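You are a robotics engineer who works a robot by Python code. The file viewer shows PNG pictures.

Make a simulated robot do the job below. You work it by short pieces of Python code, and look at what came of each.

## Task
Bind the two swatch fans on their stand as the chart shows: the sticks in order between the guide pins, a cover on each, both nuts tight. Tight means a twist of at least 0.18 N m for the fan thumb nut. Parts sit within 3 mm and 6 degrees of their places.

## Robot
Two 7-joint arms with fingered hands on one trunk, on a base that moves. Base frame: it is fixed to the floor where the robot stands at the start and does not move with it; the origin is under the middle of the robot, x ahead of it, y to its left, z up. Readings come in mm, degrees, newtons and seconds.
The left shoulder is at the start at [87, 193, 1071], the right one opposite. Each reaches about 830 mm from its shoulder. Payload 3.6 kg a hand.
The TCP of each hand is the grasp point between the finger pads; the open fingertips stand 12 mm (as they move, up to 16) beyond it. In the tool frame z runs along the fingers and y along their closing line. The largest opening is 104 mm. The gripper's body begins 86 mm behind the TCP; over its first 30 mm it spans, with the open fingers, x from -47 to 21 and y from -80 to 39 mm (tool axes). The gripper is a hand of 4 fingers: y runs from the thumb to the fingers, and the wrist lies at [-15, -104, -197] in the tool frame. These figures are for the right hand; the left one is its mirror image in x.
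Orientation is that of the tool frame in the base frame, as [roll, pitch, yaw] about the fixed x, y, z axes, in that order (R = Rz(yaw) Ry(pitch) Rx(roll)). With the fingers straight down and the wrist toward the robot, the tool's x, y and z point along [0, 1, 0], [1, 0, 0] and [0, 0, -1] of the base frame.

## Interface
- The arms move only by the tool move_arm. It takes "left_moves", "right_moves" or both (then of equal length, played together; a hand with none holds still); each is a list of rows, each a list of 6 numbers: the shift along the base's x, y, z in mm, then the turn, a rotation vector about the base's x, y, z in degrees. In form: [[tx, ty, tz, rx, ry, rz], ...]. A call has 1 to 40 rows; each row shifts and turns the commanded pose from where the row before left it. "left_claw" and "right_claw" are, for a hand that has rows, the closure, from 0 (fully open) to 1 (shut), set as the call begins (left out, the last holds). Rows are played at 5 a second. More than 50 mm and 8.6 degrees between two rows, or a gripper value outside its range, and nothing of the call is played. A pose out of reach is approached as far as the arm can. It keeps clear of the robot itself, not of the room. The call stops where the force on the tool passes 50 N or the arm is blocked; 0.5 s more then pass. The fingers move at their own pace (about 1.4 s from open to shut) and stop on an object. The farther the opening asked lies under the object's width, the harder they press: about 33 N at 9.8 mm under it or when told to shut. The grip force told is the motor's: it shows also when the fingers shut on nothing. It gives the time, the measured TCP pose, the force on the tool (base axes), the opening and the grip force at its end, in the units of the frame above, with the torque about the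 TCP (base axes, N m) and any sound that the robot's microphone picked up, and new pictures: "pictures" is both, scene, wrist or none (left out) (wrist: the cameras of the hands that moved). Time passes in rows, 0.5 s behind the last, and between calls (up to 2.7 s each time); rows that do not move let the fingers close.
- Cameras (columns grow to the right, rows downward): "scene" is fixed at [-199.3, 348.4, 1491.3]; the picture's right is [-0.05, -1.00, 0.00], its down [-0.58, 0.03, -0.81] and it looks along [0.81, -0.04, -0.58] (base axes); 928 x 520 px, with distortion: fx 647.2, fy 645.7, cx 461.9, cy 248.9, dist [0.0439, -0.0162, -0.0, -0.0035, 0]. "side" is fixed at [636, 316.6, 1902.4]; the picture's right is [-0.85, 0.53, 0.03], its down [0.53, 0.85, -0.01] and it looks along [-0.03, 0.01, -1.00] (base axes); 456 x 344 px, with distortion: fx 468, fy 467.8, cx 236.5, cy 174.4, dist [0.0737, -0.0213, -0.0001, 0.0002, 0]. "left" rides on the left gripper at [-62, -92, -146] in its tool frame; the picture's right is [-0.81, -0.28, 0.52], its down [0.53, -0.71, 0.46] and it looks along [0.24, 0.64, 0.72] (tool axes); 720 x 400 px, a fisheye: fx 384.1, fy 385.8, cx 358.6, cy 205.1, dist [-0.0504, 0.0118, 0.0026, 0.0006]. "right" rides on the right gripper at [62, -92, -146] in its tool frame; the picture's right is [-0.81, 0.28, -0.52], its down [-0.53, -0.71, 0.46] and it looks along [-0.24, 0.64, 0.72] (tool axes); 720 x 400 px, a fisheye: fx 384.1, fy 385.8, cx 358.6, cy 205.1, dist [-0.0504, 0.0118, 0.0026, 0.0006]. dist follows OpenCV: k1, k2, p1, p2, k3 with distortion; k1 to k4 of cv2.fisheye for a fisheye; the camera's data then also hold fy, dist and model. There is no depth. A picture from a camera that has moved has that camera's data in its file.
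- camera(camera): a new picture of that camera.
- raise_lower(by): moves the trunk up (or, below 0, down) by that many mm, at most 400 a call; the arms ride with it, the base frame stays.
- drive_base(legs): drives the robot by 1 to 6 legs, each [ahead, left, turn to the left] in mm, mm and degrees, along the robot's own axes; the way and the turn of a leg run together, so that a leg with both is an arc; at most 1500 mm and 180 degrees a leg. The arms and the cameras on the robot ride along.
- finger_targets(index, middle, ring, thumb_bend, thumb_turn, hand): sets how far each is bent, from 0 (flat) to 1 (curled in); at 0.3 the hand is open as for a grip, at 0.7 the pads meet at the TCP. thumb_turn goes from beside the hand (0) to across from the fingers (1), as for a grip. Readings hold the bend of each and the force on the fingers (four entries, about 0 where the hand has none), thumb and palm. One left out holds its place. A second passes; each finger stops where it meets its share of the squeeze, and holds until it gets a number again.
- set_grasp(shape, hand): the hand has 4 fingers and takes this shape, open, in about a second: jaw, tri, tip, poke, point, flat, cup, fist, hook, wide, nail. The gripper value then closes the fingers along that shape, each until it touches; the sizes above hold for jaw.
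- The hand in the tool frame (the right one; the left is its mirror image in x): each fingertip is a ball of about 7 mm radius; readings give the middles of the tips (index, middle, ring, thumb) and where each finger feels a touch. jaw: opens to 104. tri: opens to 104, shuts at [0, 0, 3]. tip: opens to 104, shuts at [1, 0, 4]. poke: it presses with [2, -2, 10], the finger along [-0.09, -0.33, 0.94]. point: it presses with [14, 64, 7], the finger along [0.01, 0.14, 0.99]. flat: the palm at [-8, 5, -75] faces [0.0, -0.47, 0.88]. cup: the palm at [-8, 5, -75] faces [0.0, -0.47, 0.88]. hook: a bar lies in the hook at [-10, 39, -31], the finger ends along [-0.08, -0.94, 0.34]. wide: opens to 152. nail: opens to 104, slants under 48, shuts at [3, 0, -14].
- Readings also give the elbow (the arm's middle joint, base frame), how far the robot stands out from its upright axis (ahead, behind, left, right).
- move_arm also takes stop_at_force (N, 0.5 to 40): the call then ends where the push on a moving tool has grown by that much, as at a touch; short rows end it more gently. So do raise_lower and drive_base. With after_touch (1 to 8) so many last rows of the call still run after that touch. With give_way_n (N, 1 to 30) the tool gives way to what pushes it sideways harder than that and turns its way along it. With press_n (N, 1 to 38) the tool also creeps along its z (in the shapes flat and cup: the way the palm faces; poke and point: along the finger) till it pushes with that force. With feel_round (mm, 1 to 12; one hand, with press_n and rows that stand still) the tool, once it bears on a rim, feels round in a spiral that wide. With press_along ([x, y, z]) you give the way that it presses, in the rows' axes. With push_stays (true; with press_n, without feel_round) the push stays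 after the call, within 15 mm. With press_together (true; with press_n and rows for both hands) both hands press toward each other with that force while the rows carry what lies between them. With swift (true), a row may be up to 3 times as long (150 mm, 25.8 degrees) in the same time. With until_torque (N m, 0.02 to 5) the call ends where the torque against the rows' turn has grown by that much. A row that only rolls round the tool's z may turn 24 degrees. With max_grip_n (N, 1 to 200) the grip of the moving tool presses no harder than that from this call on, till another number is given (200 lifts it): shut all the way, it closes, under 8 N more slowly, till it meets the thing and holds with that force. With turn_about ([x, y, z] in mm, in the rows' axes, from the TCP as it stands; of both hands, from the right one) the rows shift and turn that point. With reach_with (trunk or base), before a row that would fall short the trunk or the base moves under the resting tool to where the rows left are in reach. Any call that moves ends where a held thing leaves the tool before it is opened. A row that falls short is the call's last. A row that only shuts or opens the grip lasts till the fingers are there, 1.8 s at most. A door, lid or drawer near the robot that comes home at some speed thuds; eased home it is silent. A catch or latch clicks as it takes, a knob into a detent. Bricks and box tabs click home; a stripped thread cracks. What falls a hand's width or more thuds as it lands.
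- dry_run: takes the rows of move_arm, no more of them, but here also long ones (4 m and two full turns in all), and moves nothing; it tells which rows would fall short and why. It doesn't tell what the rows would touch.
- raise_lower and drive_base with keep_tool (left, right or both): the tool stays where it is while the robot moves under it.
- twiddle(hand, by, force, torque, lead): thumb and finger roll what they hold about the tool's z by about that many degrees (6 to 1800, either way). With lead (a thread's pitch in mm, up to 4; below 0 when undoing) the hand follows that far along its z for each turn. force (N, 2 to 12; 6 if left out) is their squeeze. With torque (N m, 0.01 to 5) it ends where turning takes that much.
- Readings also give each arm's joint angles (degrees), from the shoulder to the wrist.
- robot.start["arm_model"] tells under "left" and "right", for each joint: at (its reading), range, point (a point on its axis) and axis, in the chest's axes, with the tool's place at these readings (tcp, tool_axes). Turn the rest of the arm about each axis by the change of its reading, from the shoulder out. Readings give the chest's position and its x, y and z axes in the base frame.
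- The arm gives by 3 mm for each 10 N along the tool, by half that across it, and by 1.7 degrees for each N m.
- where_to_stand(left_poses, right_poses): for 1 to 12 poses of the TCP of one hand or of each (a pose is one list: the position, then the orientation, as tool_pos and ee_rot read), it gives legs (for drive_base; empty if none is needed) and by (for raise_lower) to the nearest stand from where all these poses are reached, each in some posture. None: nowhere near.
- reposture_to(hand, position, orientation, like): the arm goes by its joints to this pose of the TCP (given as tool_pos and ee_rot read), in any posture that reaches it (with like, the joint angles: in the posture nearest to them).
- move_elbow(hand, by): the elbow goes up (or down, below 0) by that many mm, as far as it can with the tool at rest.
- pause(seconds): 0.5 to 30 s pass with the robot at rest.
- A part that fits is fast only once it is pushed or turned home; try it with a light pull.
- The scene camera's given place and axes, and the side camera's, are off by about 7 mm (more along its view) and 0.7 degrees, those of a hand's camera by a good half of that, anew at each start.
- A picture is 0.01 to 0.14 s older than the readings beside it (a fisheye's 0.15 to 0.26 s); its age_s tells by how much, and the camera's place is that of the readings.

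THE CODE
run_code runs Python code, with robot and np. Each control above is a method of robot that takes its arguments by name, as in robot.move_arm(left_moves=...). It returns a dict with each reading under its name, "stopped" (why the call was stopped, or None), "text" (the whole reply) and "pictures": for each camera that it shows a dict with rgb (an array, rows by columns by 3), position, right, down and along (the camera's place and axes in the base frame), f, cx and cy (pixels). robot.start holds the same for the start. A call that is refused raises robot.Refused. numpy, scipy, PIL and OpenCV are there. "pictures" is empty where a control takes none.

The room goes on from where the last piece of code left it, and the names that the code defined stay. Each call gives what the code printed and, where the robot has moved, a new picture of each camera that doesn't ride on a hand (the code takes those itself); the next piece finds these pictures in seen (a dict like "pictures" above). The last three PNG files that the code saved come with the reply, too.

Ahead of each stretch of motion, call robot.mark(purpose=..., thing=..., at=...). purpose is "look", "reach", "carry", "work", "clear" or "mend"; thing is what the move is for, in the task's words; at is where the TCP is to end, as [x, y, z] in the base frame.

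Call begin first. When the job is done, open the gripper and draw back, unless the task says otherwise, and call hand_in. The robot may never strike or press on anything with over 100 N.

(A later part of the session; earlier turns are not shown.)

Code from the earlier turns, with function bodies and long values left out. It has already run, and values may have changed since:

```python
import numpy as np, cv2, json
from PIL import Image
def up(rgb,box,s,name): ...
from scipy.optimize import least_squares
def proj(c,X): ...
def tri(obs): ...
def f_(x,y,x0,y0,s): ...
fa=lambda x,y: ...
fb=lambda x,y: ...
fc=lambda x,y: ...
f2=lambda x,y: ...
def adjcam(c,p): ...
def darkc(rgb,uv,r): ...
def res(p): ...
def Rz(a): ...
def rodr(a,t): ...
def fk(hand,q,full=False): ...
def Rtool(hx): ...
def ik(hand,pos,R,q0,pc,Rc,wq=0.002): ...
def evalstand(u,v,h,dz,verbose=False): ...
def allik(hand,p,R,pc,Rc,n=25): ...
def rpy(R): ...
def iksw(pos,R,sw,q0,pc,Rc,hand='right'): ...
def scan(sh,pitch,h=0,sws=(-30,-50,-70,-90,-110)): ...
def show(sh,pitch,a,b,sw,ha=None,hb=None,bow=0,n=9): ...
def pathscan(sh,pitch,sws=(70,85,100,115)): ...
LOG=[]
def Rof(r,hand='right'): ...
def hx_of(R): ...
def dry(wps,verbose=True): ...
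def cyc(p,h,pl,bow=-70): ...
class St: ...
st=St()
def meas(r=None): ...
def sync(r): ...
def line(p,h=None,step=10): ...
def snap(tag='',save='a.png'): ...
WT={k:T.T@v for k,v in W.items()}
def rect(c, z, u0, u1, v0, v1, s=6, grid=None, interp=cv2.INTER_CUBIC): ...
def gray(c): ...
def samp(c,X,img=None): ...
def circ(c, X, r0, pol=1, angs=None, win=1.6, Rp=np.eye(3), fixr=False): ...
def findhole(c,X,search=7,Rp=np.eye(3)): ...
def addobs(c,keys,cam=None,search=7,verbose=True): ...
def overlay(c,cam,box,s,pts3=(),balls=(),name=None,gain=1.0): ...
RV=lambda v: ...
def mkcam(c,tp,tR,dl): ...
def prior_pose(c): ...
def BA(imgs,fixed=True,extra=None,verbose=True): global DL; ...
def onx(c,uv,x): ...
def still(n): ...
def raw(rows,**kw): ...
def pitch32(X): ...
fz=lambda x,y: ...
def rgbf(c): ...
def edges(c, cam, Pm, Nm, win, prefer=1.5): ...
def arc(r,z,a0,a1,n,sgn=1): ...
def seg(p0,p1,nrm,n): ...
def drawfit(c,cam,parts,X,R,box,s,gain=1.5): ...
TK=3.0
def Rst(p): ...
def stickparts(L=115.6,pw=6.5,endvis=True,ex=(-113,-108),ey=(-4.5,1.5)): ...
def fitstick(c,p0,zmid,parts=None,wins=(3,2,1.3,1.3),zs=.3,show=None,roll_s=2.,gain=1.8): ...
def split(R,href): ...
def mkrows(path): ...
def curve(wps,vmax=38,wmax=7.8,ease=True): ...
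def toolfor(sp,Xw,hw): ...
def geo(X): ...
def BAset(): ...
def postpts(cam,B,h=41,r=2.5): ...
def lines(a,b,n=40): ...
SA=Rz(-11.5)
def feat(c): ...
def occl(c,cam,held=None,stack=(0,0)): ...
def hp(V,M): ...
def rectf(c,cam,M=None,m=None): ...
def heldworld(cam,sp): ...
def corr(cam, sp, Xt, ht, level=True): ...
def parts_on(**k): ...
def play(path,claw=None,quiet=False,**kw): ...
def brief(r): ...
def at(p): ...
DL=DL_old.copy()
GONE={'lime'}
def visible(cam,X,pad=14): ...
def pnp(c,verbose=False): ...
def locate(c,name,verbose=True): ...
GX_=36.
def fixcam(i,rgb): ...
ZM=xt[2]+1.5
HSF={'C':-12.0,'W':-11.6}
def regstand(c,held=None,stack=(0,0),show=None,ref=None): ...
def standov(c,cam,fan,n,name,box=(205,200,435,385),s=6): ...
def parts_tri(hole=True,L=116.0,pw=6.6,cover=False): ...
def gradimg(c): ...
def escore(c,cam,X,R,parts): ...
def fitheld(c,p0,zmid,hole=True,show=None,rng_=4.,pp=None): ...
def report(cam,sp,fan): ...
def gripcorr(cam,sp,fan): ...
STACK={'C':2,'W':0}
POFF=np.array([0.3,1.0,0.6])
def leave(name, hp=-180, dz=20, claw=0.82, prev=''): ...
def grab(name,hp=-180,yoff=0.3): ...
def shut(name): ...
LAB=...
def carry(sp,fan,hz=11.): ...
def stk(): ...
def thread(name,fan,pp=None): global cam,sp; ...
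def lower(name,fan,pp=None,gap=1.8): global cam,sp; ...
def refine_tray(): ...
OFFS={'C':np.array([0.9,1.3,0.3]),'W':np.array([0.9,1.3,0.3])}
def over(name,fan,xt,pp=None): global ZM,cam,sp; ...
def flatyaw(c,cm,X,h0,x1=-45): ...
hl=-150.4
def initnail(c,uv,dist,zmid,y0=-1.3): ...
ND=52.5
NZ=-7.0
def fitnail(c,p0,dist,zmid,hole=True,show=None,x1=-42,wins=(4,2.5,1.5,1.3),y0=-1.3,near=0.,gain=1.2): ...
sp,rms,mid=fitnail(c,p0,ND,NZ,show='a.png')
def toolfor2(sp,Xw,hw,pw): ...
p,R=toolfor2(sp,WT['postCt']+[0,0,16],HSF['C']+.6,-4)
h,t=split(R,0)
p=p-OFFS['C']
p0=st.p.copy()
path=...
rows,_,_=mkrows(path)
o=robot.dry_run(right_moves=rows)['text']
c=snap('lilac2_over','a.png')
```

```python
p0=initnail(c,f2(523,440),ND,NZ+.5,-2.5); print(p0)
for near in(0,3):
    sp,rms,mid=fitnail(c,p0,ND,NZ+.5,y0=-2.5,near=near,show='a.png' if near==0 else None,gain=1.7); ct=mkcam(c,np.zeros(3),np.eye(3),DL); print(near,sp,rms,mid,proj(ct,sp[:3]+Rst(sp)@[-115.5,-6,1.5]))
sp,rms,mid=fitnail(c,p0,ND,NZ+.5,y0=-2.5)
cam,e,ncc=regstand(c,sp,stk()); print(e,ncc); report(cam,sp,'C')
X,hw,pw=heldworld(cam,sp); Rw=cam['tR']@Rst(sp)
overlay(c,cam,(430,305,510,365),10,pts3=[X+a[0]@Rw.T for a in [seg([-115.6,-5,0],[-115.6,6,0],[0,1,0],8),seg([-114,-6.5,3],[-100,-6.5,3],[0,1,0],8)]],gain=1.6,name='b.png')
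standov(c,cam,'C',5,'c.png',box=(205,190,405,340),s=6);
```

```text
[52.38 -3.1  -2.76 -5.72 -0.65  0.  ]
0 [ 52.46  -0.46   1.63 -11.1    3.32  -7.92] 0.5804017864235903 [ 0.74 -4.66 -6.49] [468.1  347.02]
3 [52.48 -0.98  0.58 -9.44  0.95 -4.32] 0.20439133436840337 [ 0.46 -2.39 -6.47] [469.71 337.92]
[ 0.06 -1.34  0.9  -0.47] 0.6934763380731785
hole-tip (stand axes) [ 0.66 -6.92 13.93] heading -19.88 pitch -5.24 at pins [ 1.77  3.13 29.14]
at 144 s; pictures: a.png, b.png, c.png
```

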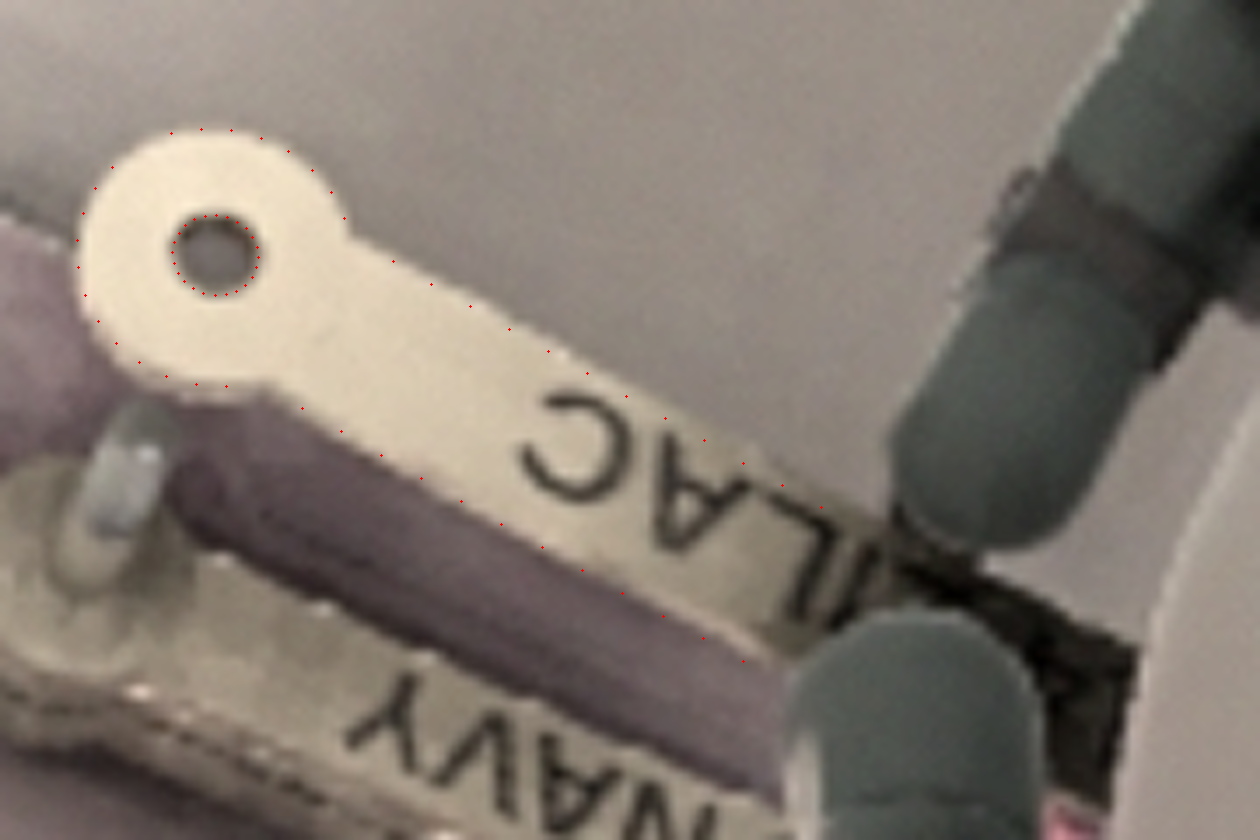

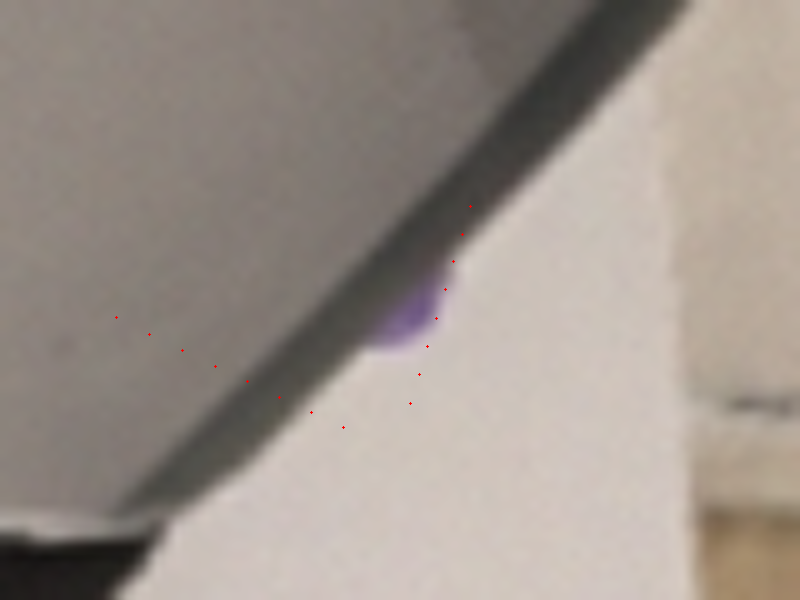

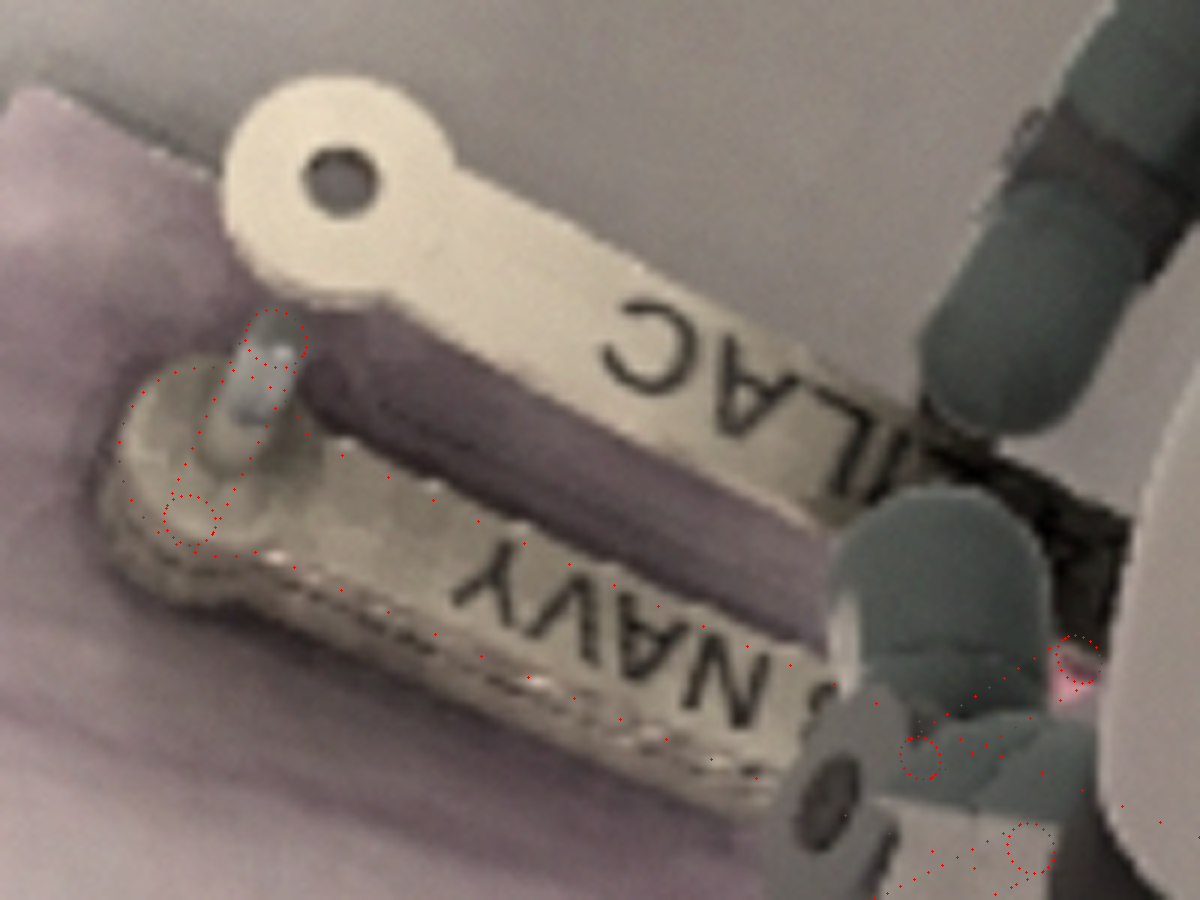

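```python
def fitnail2(c,p0,zmid,tail=None,hole=True,near=3.,x1=-42,wins=(2,1.5,1.3),dist=52.5,ds=.7):
    ct=mkcam(c,np.zeros(3),np.eye(3),DL); p=np.array(p0,float)
    parts=([arc(2.8,0,0,345,24)] if hole else [])+[arc(9.05,0,40,130 if hole else 75,8),arc(9.05,near,-125,-20,10),seg([-10,6.05,0],[x1,6.05,0],[0,1,0],12),seg([-10,-6.05,near],[x1,-6.05,near],[0,-1,0],12)]
    Pm,Nn,Tt=[np.vstack([a[i] for a in parts]) for i in range(3)]
    def dl(p,a,b,uv):
        A,B=proj(ct,p[:3]+np.array([a,b])@Rst(p).T); t=(B-A)/np.linalg.norm(B-A); return t[0]*(uv[1]-A[1])-t[1]*(uv[0]-A[0])
    for w in wins:
        R=Rst(p); q,n,g=edges(c,ct,p[:3]+Pm@R.T,(Nn@R.T,Tt@R.T),w); wt=np.clip(g/12,0,1)
        def f(p):
            R=Rst(p); mid=p[:3]+R@[-dist,0,TK/2]
            tl=[dl(p,[-116,-5,0],[-116,0,0],tail[0])/.25,dl(p,[-114,-6.6,3],[-108,-6.6,3],tail[1])/.35] if tail else [0,0]
            return np.r_[wt*((proj(ct,p[:3]+Pm@R.T)-q)*n).sum(1)/.3,tl,(mid[2]-zmid)/.15,mid[0]/ds,p[5]/2]
        s=least_squares(f,p,loss='soft_l1'); p=s.x
    return p,np.sqrt(np.mean(s.fun[:-5]**2))*.3,p[:3]+Rst(p)@[-dist,0,TK/2]
sp,rms,mid=fitnail2(c,[52.48,-0.98,0.58,-9.44,0.95,-3],-6.5,tail=[(473.8,333),(468,339.2)]); print(sp,rms,mid); report(cam,sp,'C')
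def corr2(cam,sp,Xt,ht,pt):
    X,hw,pw=heldworld(cam,sp); ax=np.array([-np.sin(np.radians(hw)),np.cos(np.radians(hw)),0]); Q=RV([0,0,ht-hw])@RV(ax*(pw-pt))
    tpn=np.array(Xt)+Q@(cam['tp']-X); R=Q@st.R; h,t=split(R,st.h); return st.p+tpn-cam['tp'],h,t
p,h,t=corr2(cam,sp,WT['postCt']+SA@[0,0.2,0]+[0,0,0],HSF['C'],-3.5); print(p-st.p,h,t)
r=play([(p+[0,0,z],h,t) for z in(12,8,5,2.5,1,0)])
c=snap('lilac2_tip',None); sp2,rms,mid=fitnail2(c,sp,-6.5,hole=False,wins=(4,2.5,1.5),ds=.2,dist=52.5+mid[0]*0+.5); print(sp2,rms,mid)
cam,e,ncc=regstand(c,sp2,stk()); print(e,ncc); report(cam,sp2,'C')
standov(c,cam,'C',0,'a.png',box=(215,185,495,375),s=5);
```

```text
[ 52.44  -0.61   1.21 -10.15   1.13  -4.96] 0.18014239586631484 [ 0.51 -2.32 -6.45]
hole-tip (stand axes) [ 0.61 -6.76 14.35] heading -17.06 pitch -4.74 at pins [ 1.21 -0.41 28.9 ]
[ -0.04   2.58 -15.48] -9.526790803195867 [-0.25  6.58 -0.  ]
t 145.2 tcp [ 632.3 -586.5  866.4] hx -9.5 | cmd [ 632.5 -585.2  866.3] -9.5 | F [-0.6 -0.7  0.5] M [ 0.02  0.02 -0.03] w 6.0 g 5.1 ff [4.2, 0.0, 0.1, 0.1, 4.3] touch [[-0.5, 3.2, -8.4], None, None, [-0.6, -8.6, -7.1]]
[52.25 -1.01  0.19 -8.95  1.34 -2.57] 0.4460373250319149 [-0.32 -2.55 -6.52]
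[ 0.6  -0.41 -0.09 -0.55] 0.7042343507694243
hole-tip (stand axes) [-0.38  1.38  1.16] heading -11.86 pitch -2.28 at pins [-0.33  0.86 12.45]
at 145 s; pictures: scene, side, a.png
```

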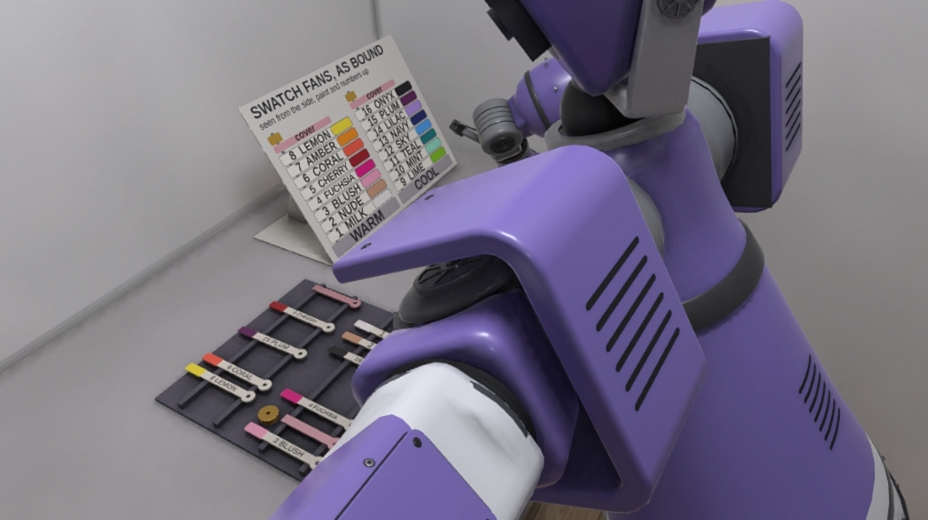

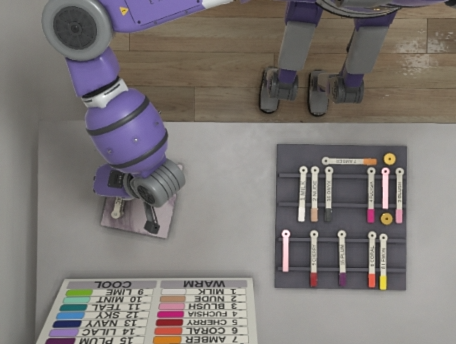

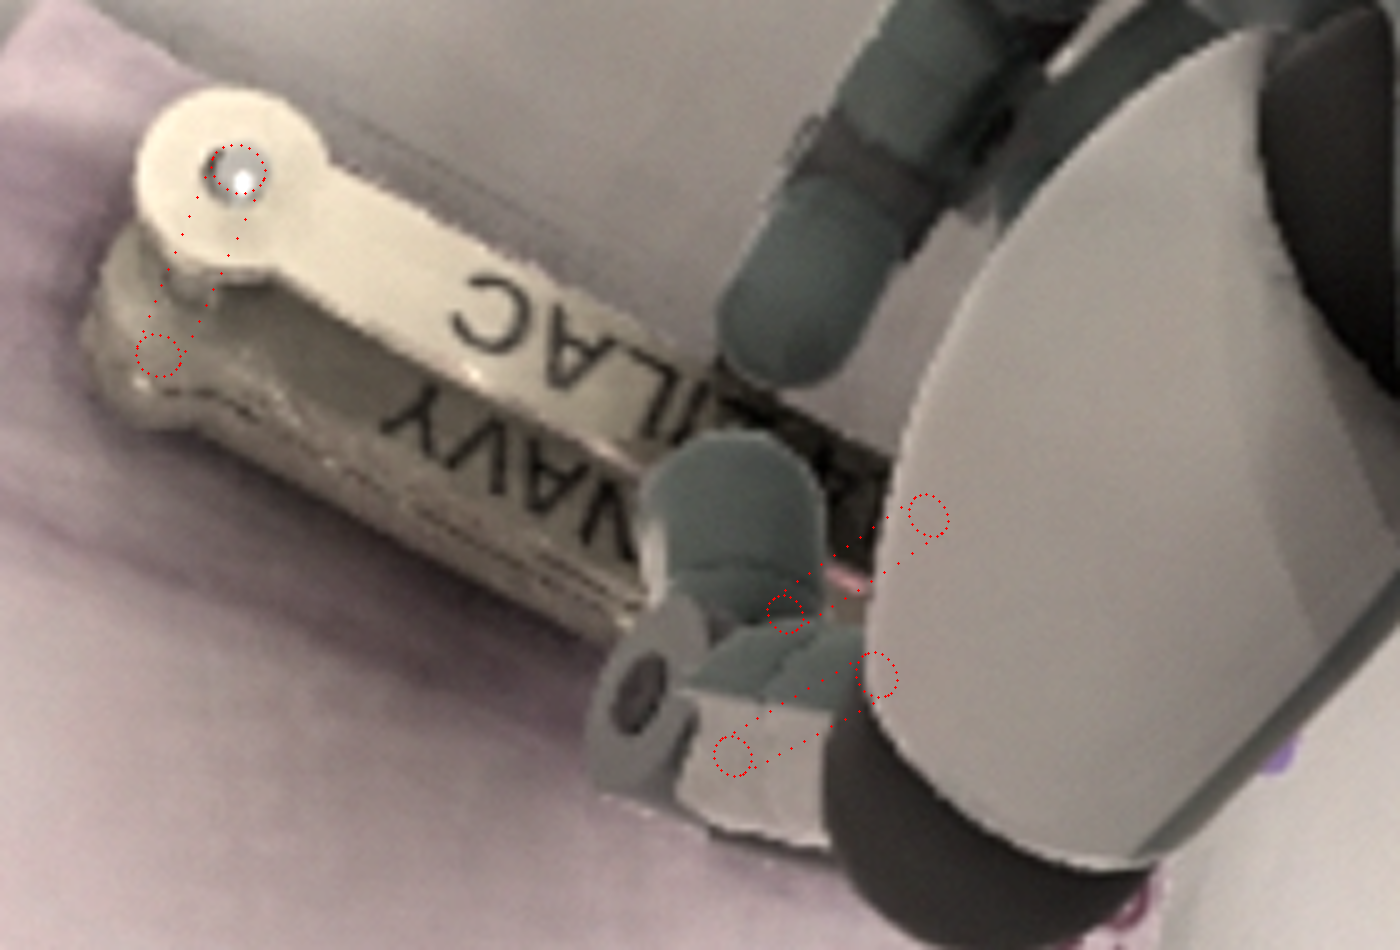

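```python
sp=sp2; h,t=split(st.R,st.h); p=st.p+SA@[0.1,-0.1,0]
r=play([(p-[0,0,z],h,t) for z in(2,6,10,14,17,19.5)],stop_at_force=2.5)
c=snap('lilac2_low',None); 
overlay(c,cam,(215,185,495,375),5,gain=1.6,name='a.png');
```

```text
t 146.8 tcp [ 632.8 -586.2  845.2] hx -9.5 | cmd [ 632.5 -585.4  846.8] -9.5 | F [0.  1.4 0.1] M [ 0.01 -0.    0.01] w 6.4 g 5.0 ff [4.5, 0.1, 0.1, 0.1, 4.7] touch [[0.7, 3.4, -8.2], None, None, [-1.2, -7.3, -6.8]]
at 147 s; pictures: scene, side, a.png
```

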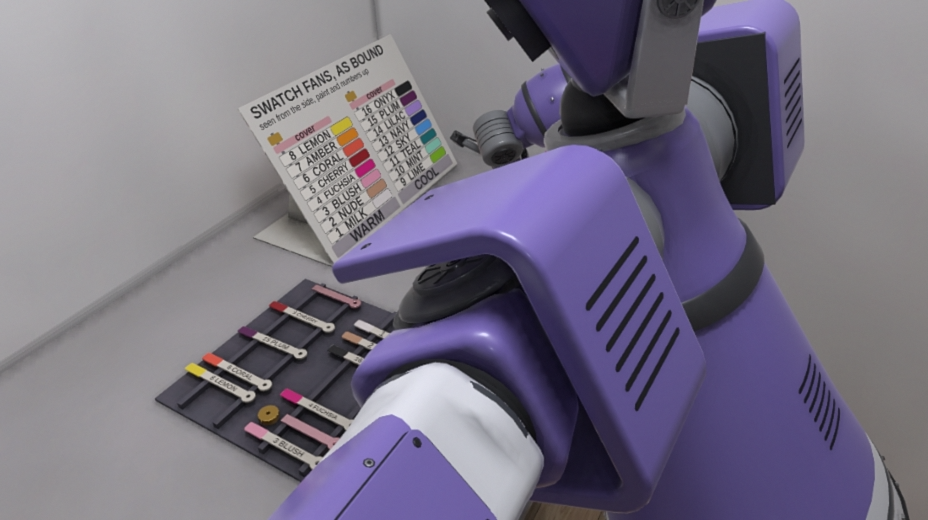

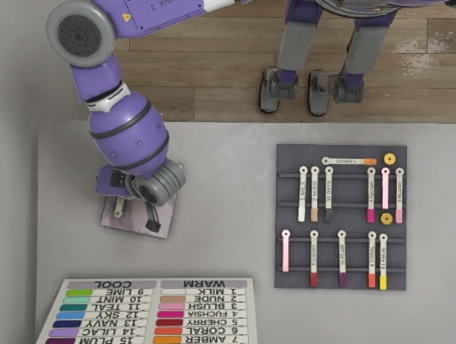

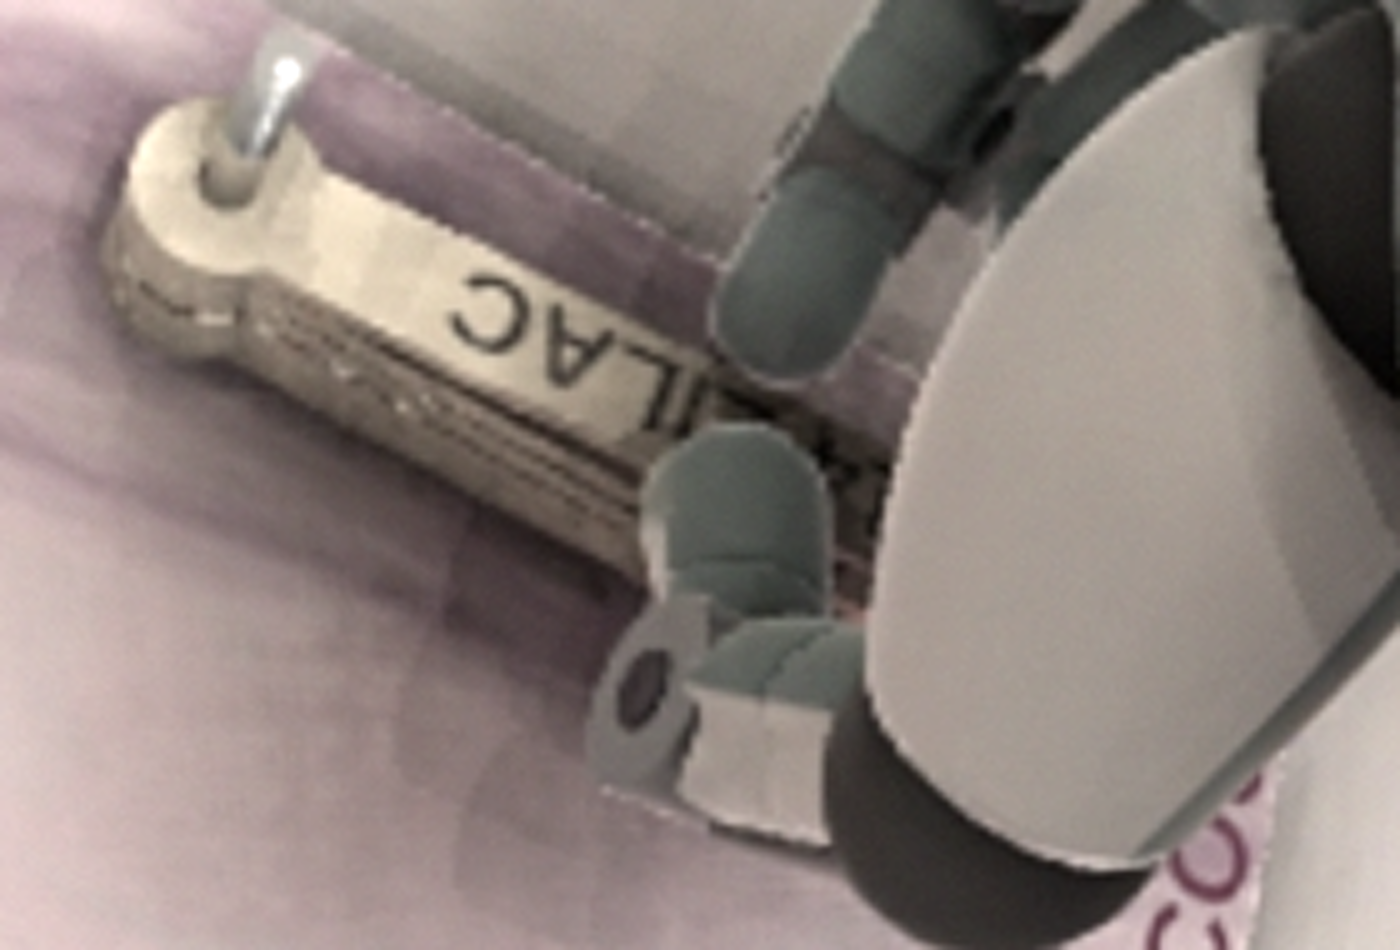

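```python
STACK['C']=6; GZ_=3.8
robot.mark(purpose='clear',thing='stick 14 LILAC',at=at(st.p+[-10,30,55]))
p=st.p.copy(); r=play([(p,h,t),(p+[0,0,1],h,t)]+curve([(p+[0,0,30],h,t),(p+[-8,30,55],h-12,t*.3)],vmax=28),claw=0.8)
c=snap('lilac_placed','b.png')
def swing(name,hp=-180,dz=20,claw=0.84):
    tp=WT[name]-Rtool(hp)@np.array([GX_,0.3,GZ_]); pg=tp-POFF+[0,0,dz]; p0=st.p.copy(); h0=st.h
    mid=np.array([(p0[0]+pg[0])/2-65,(p0[1]+pg[1])/2,912])
    path=curve([(mid,(h0+hp)/2),(pg+[-3,-16,22],hp+6),(pg+[0,0,2],hp)])+[(pg,hp,np.zeros(3))]
    rows,_,_=mkrows(path); o=robot.dry_run(right_moves=rows)['text']; assert o.startswith('every row'),o
    return play(path,claw=claw)
robot.mark(purpose='reach',thing='stick 15 PLUM',at=at(WT['plum']+[36,0,3.8]))
r=robot.set_grasp(shape='tri',hand='right'); st.r=r
POFF=np.array([0.3,1.7,0.2])
def grab(name,hp=-180,yoff=0.3):
    c=snap(name+'_pre',None); cam,X,xt=locate(c,name); WT[name]=X
    p=st.p+cam['tR']@(xt-[GX_,yoff+.1,GZ_]); dz=st.p[2]-p[2]; assert np.linalg.norm((p-st.p)[:2])<7 and 10<dz<30,(p-st.p)
    play([(p+[0,0,dz*f],hp) for f in(.62,.27,.06,0)],quiet=True); GONE.add(name)
    c=snap(name+'_down',None); cam,X,xt=locate(c,name); print('open: hole in tool',xt,'read z',meas()[0][2].round(1))
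    if not 3.2<xt[2]<4.65:
        play([(st.p+[0,0,3.9-xt[2]],hp)],quiet=True); c=snap(name+'_down2',None); cam,X,xt=locate(c,name,False); print('trimmed: hole in tool',xt)
    assert 2.9<xt[2]<4.9 and abs(xt[1]-yoff)<2.,'off'
    return shut(name)
swing('plum'); xt=grab('plum'); up(LOG[-1]['rgb'],(0,0,720,400),2,'a.png')
```

```text
t 149.3 tcp [ 623.7 -555.   902.4] hx -21.6 | cmd [ 624.5 -555.4  901.8] -21.5 | F [-0.   0.4 -0.5] M [-0.01 -0.02  0.  ] w 20.7 g 0.0 ff [0.1, 0.0, 0.0, 0.0, 0.0] touch None
t 155.3 tcp [760.7 -95.2 860.5] hx -179.9 | cmd [762.1 -94.3 861.4] -180.0 | F [-0.4  0.3 -0.1] M [ 0.02 -0.02  0.  ] w 15.3 g 0.1 ff [0.1, 0.0, 0.0, 0.0, 0.1] touch None
pnp ['onyx', 'fuchsia', 'covA', 'cherry', 'coral', 'lemon'] [ 0.29 -0.16  0.05 -0.07  0.2  -0.03] rms px 0.24
plum hole [726.39 -92.26 837.8 ] in tool [34.35  2.72 22.77] tool [760.89 -95.   860.35]
pnp ['onyx', 'fuchsia', 'cherry', 'coral', 'lemon'] [-0.69 -0.48  0.53 -0.03  0.1   0.05] rms px 0.33
plum hole [726.3  -92.26 837.8 ] in tool [37.49 -0.03  3.62] tool [763.8  -92.12 841.31]
open: hole in tool [37.49 -0.03  3.62] read z 840.9
t 157.6 tcp [764.5 -91.9 840.9] hx -179.7 | cmd [763.6 -92.  842.4] -180.0 | F [ 0.7  0.7 -0.5] M [-0.01 -0.01  0.01] w 6.5 g 5.3 ff [3.0, 2.4, 0.0, 0.0, 5.3] touch [[7.3, 5.4, 4.1], [-9.4, 5.3, 3.6], None, [-0.4, -7.3, 3.2]]
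shut: hole in tool [37.16 -1.76  2.96]
at 158 s; pictures: scene, side, b.png, a.png
```

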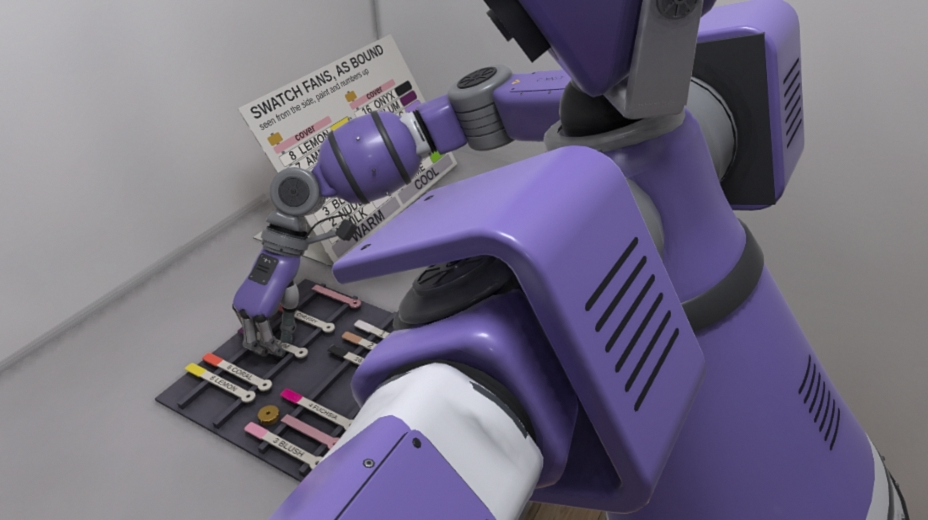

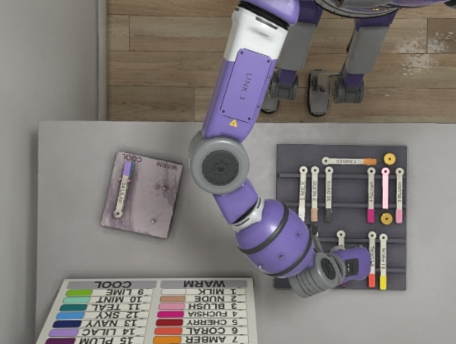

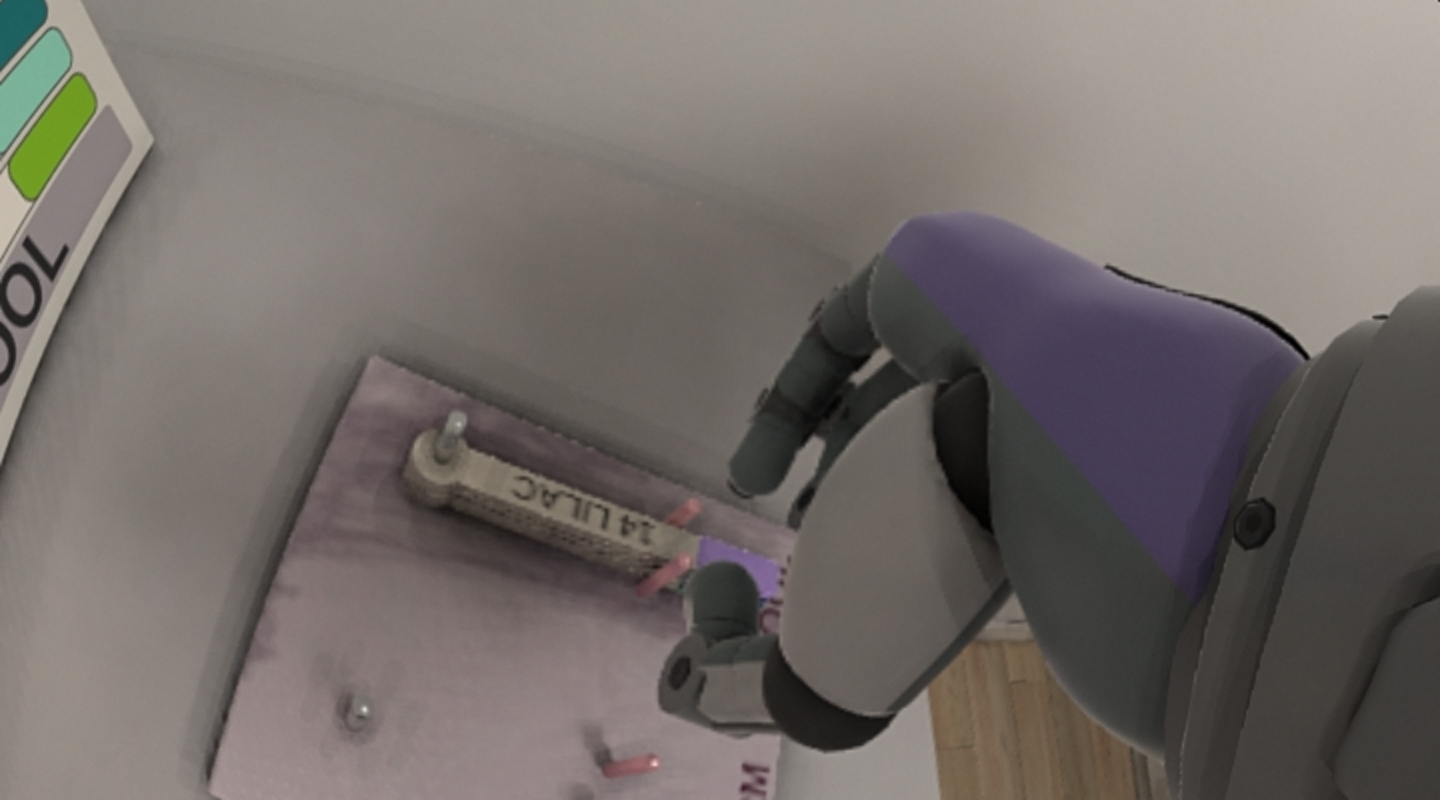

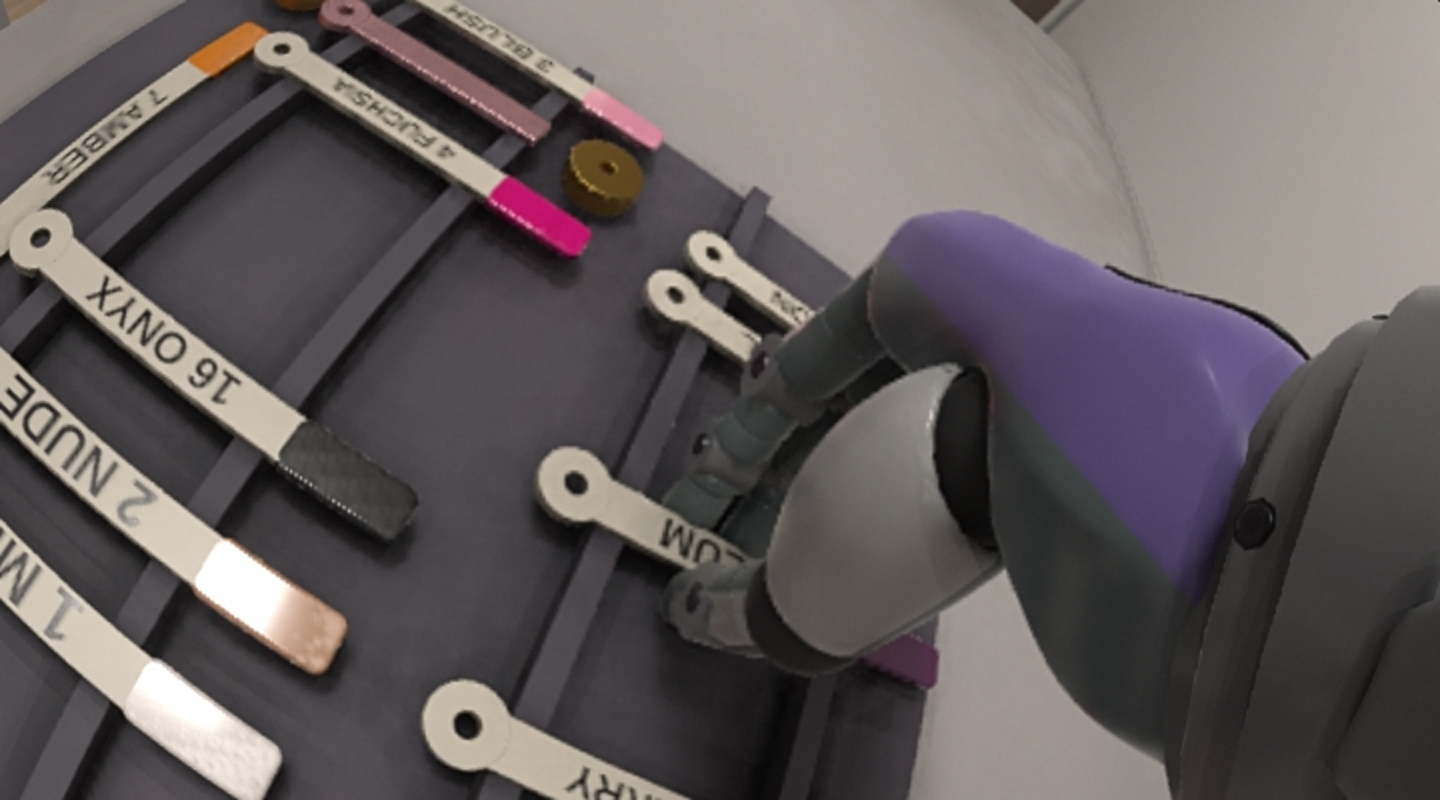

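```python
def over(name,fan,xt,pp=None,y0=1.0):
    global ZM,sp,cam
    ZM=(xt[2]+GZ_)/2+1.5
    sp,rms=fitheld(LOG[-1],[xt[0],xt[1],xt[2],0,y0,0],xt[2]+1.5,pp=pp,rng_=4); print('on rails',sp,round(rms,2))
    sp=sp+[0.2,-.5,-.2,.4,-.3,0]; sp[5]=0; sp[3]=np.clip(sp[3],-1,1.5)
    robot.mark(purpose='carry',thing='stick '+LAB[name] if name[:3]!='cov' else 'cover',at=at(WT['post'+fan+'b']-SA[:,0]*36+[0,0,max(14.5,3*STACK[fan]+8)]))
    r=carry(sp,fan,10); assert not r['stopped']
    c=snap(name+'_over',None); sp,rms=fitheld(c,sp,ZM,show='b.png',pp=pp); print('held',sp,round(rms,2))
    cam,e,ncc=regstand(c,sp,stk()); print('reg',e,round(ncc,2)); report(cam,sp,fan)
    assert rms<.45 and ncc>.5,'check'
over('plum','C',xt,y0=-1.5); d=thread('plum','C')
```

```text
on rails [37.11 -1.79  2.81  0.21 -3.    0.98] 0.54
t 162.7 tcp [ 648.6 -590.8  882.3] hx -14.6 | cmd [ 647.6 -589.   883.6] -14.8 | F [-0.5 -0.8 -1.1] M [ 0.06 -0.01  0.02] w 6.4 g 5.4 ff [2.9, 2.3, 0.0, 0.0, 5.3] touch [[7.4, 5.2, 3.9], [-9.5, 6.0, 4.2], None, [1.1, -6.7, 3.0]]
held [37.04 -1.66  1.94  2.1  -2.52  1.45] 0.3
reg [-0.15 -1.37  0.65 -1.18] 0.76
hole-tip (stand axes) [ 0.99 -3.52  9.53] heading -13.34 pitch 1.48 at pins [ 1.04 -2.07 15.84]
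step [ -0.05   3.46 -10.08] 1.14
t 164.0 tcp [ 647.  -586.2  871.8] hx -13.9 | cmd [ 647.6 -585.5  873.5] -13.7 | F [-1.  -0.4  0.1] M [ 0.02 -0.05  0.  ] w 6.4 g 5.2 ff [3.3, 2.3, 0.0, 0.0, 5.4] touch [[9.0, 5.2, 3.3], [-8.9, 4.9, 3.7], None, [-0.2, -6.7, 2.8]]
change in hand [ 0.    0.49 -0.71  1.11  0.61  1.42] 0.32
reg [ 0.92 -1.01  1.77 -0.55] 0.74
hole-tip (stand axes) [-0.05  0.64  0.06] heading -12.68 pitch 1.50 at pins [-0.02  1.22  6.34]
at 164 s; pictures: scene, side, b.png, a.png
```

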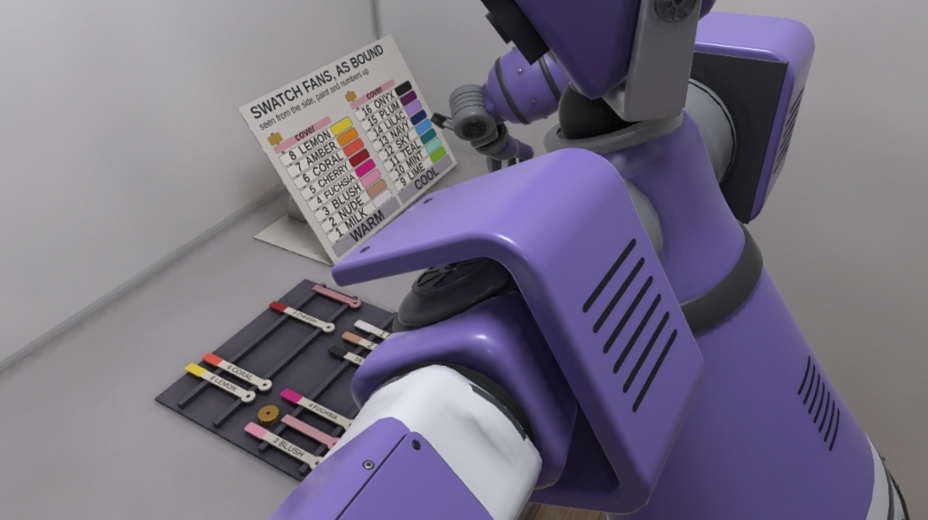

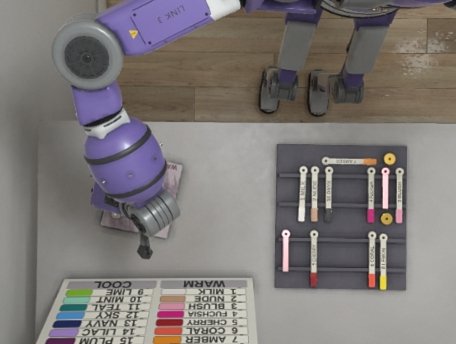

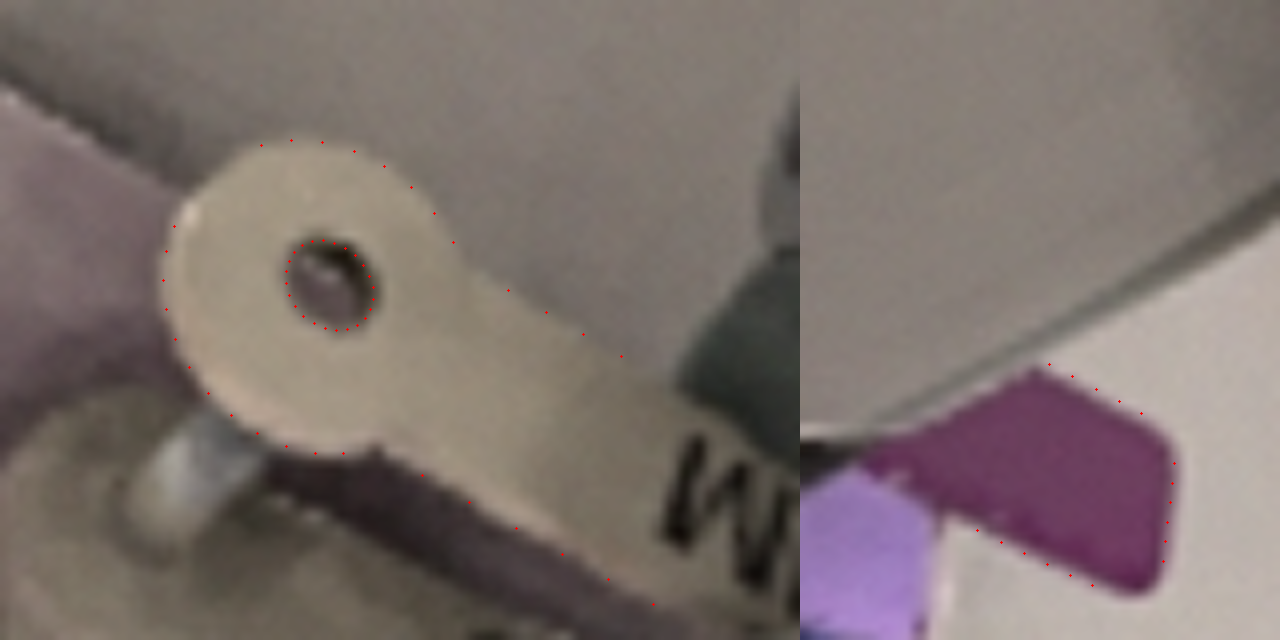

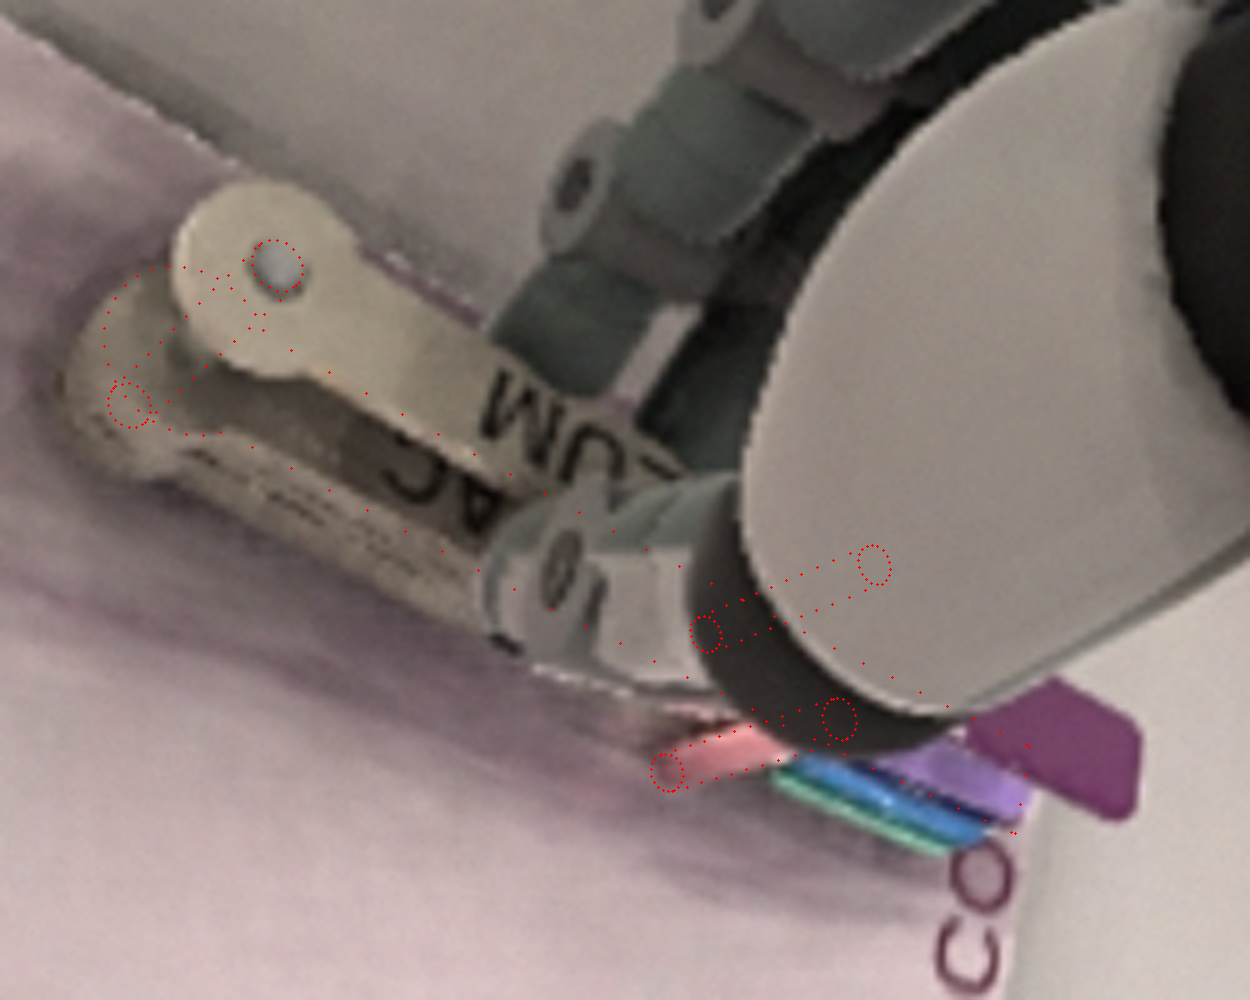

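```python
OFFS={'C':np.array([0.6,-1.5,-0.6]),'W':np.array([0.6,-1.5,-0.6])}; POFF=np.array([-0.2,-0.3,-1.0])
lower('plum','C',gap=2.6); r=leave('onyx',claw=0.845); xt=grab('onyx'); up(LOG[-1]['rgb'],(0,0,720,400),2,'a.png')
```

```text
t 165.4 tcp [ 648.7 -587.1  856.4] hx -13.9 | cmd [ 647.6 -585.8  857.4] -13.7 | F [-0.3 -1.   1.3] M [ 0.01  0.01 -0.02] w 6.4 g 4.8 ff [3.3, 2.7, 0.0, 0.0, 5.1] touch [[7.9, 5.4, 4.8], [-9.3, 5.4, 4.9], None, [-0.5, -7.2, 2.9]]
hole-tip (stand axes) [  0.23   0.01 -15.53] heading -12.39 pitch 0.51 at pins [ 0.23  0.2  -7.93]
drop 16.2, left over the stack 3.8
t 172.1 tcp [ 620.  -123.9  860.5] hx 179.8 | cmd [ 618.6 -122.7  862.6] -180.0 | F [0.5 0.4 0.4] M [ 0.01 -0.01 -0.02] w 13.7 g 0.0 ff [0.1, 0.1, 0.1, 0.0, 0.1] touch None
pnp ['milk', 'nude', 'onyx', 'fuchsia', 'covA', 'amber'] [-0.3   0.44  1.35  0.01  0.02 -0.05] rms px 3.39
onyx hole [ 582.37 -122.8   837.8 ] in tool [37.2   0.52 24.02] tool [ 619.63 -123.37  861.71]
pnp ['milk', 'nude', 'fuchsia', 'covA', 'blush', 'amber'] [-1.52 -1.2   1.65  0.02  0.03 -0.1 ] rms px 3.82
onyx hole [ 582.36 -122.86  837.8 ] in tool [35.65  1.14  4.11] tool [ 618.01 -124.15  841.81]
open: hole in tool [35.65  1.14  4.11] read z 840.0
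t 174.5 tcp [ 619.6 -122.6  840.2] hx 179.8 | cmd [ 617.3 -122.7  842.4] -180.0 | F [0.1 0.3 0.3] M [ 0.01 -0.01  0.01] w 5.9 g 4.9 ff [3.3, 2.8, 0.0, 0.1, 6.1] touch [[8.9, 4.7, 4.2], [-8.1, 5.8, 4.1], None, [-0.1, -6.9, 3.7]]
shut: hole in tool [35.41 -1.09  3.33]
at 175 s; pictures: scene, side, b.png, a.png
```

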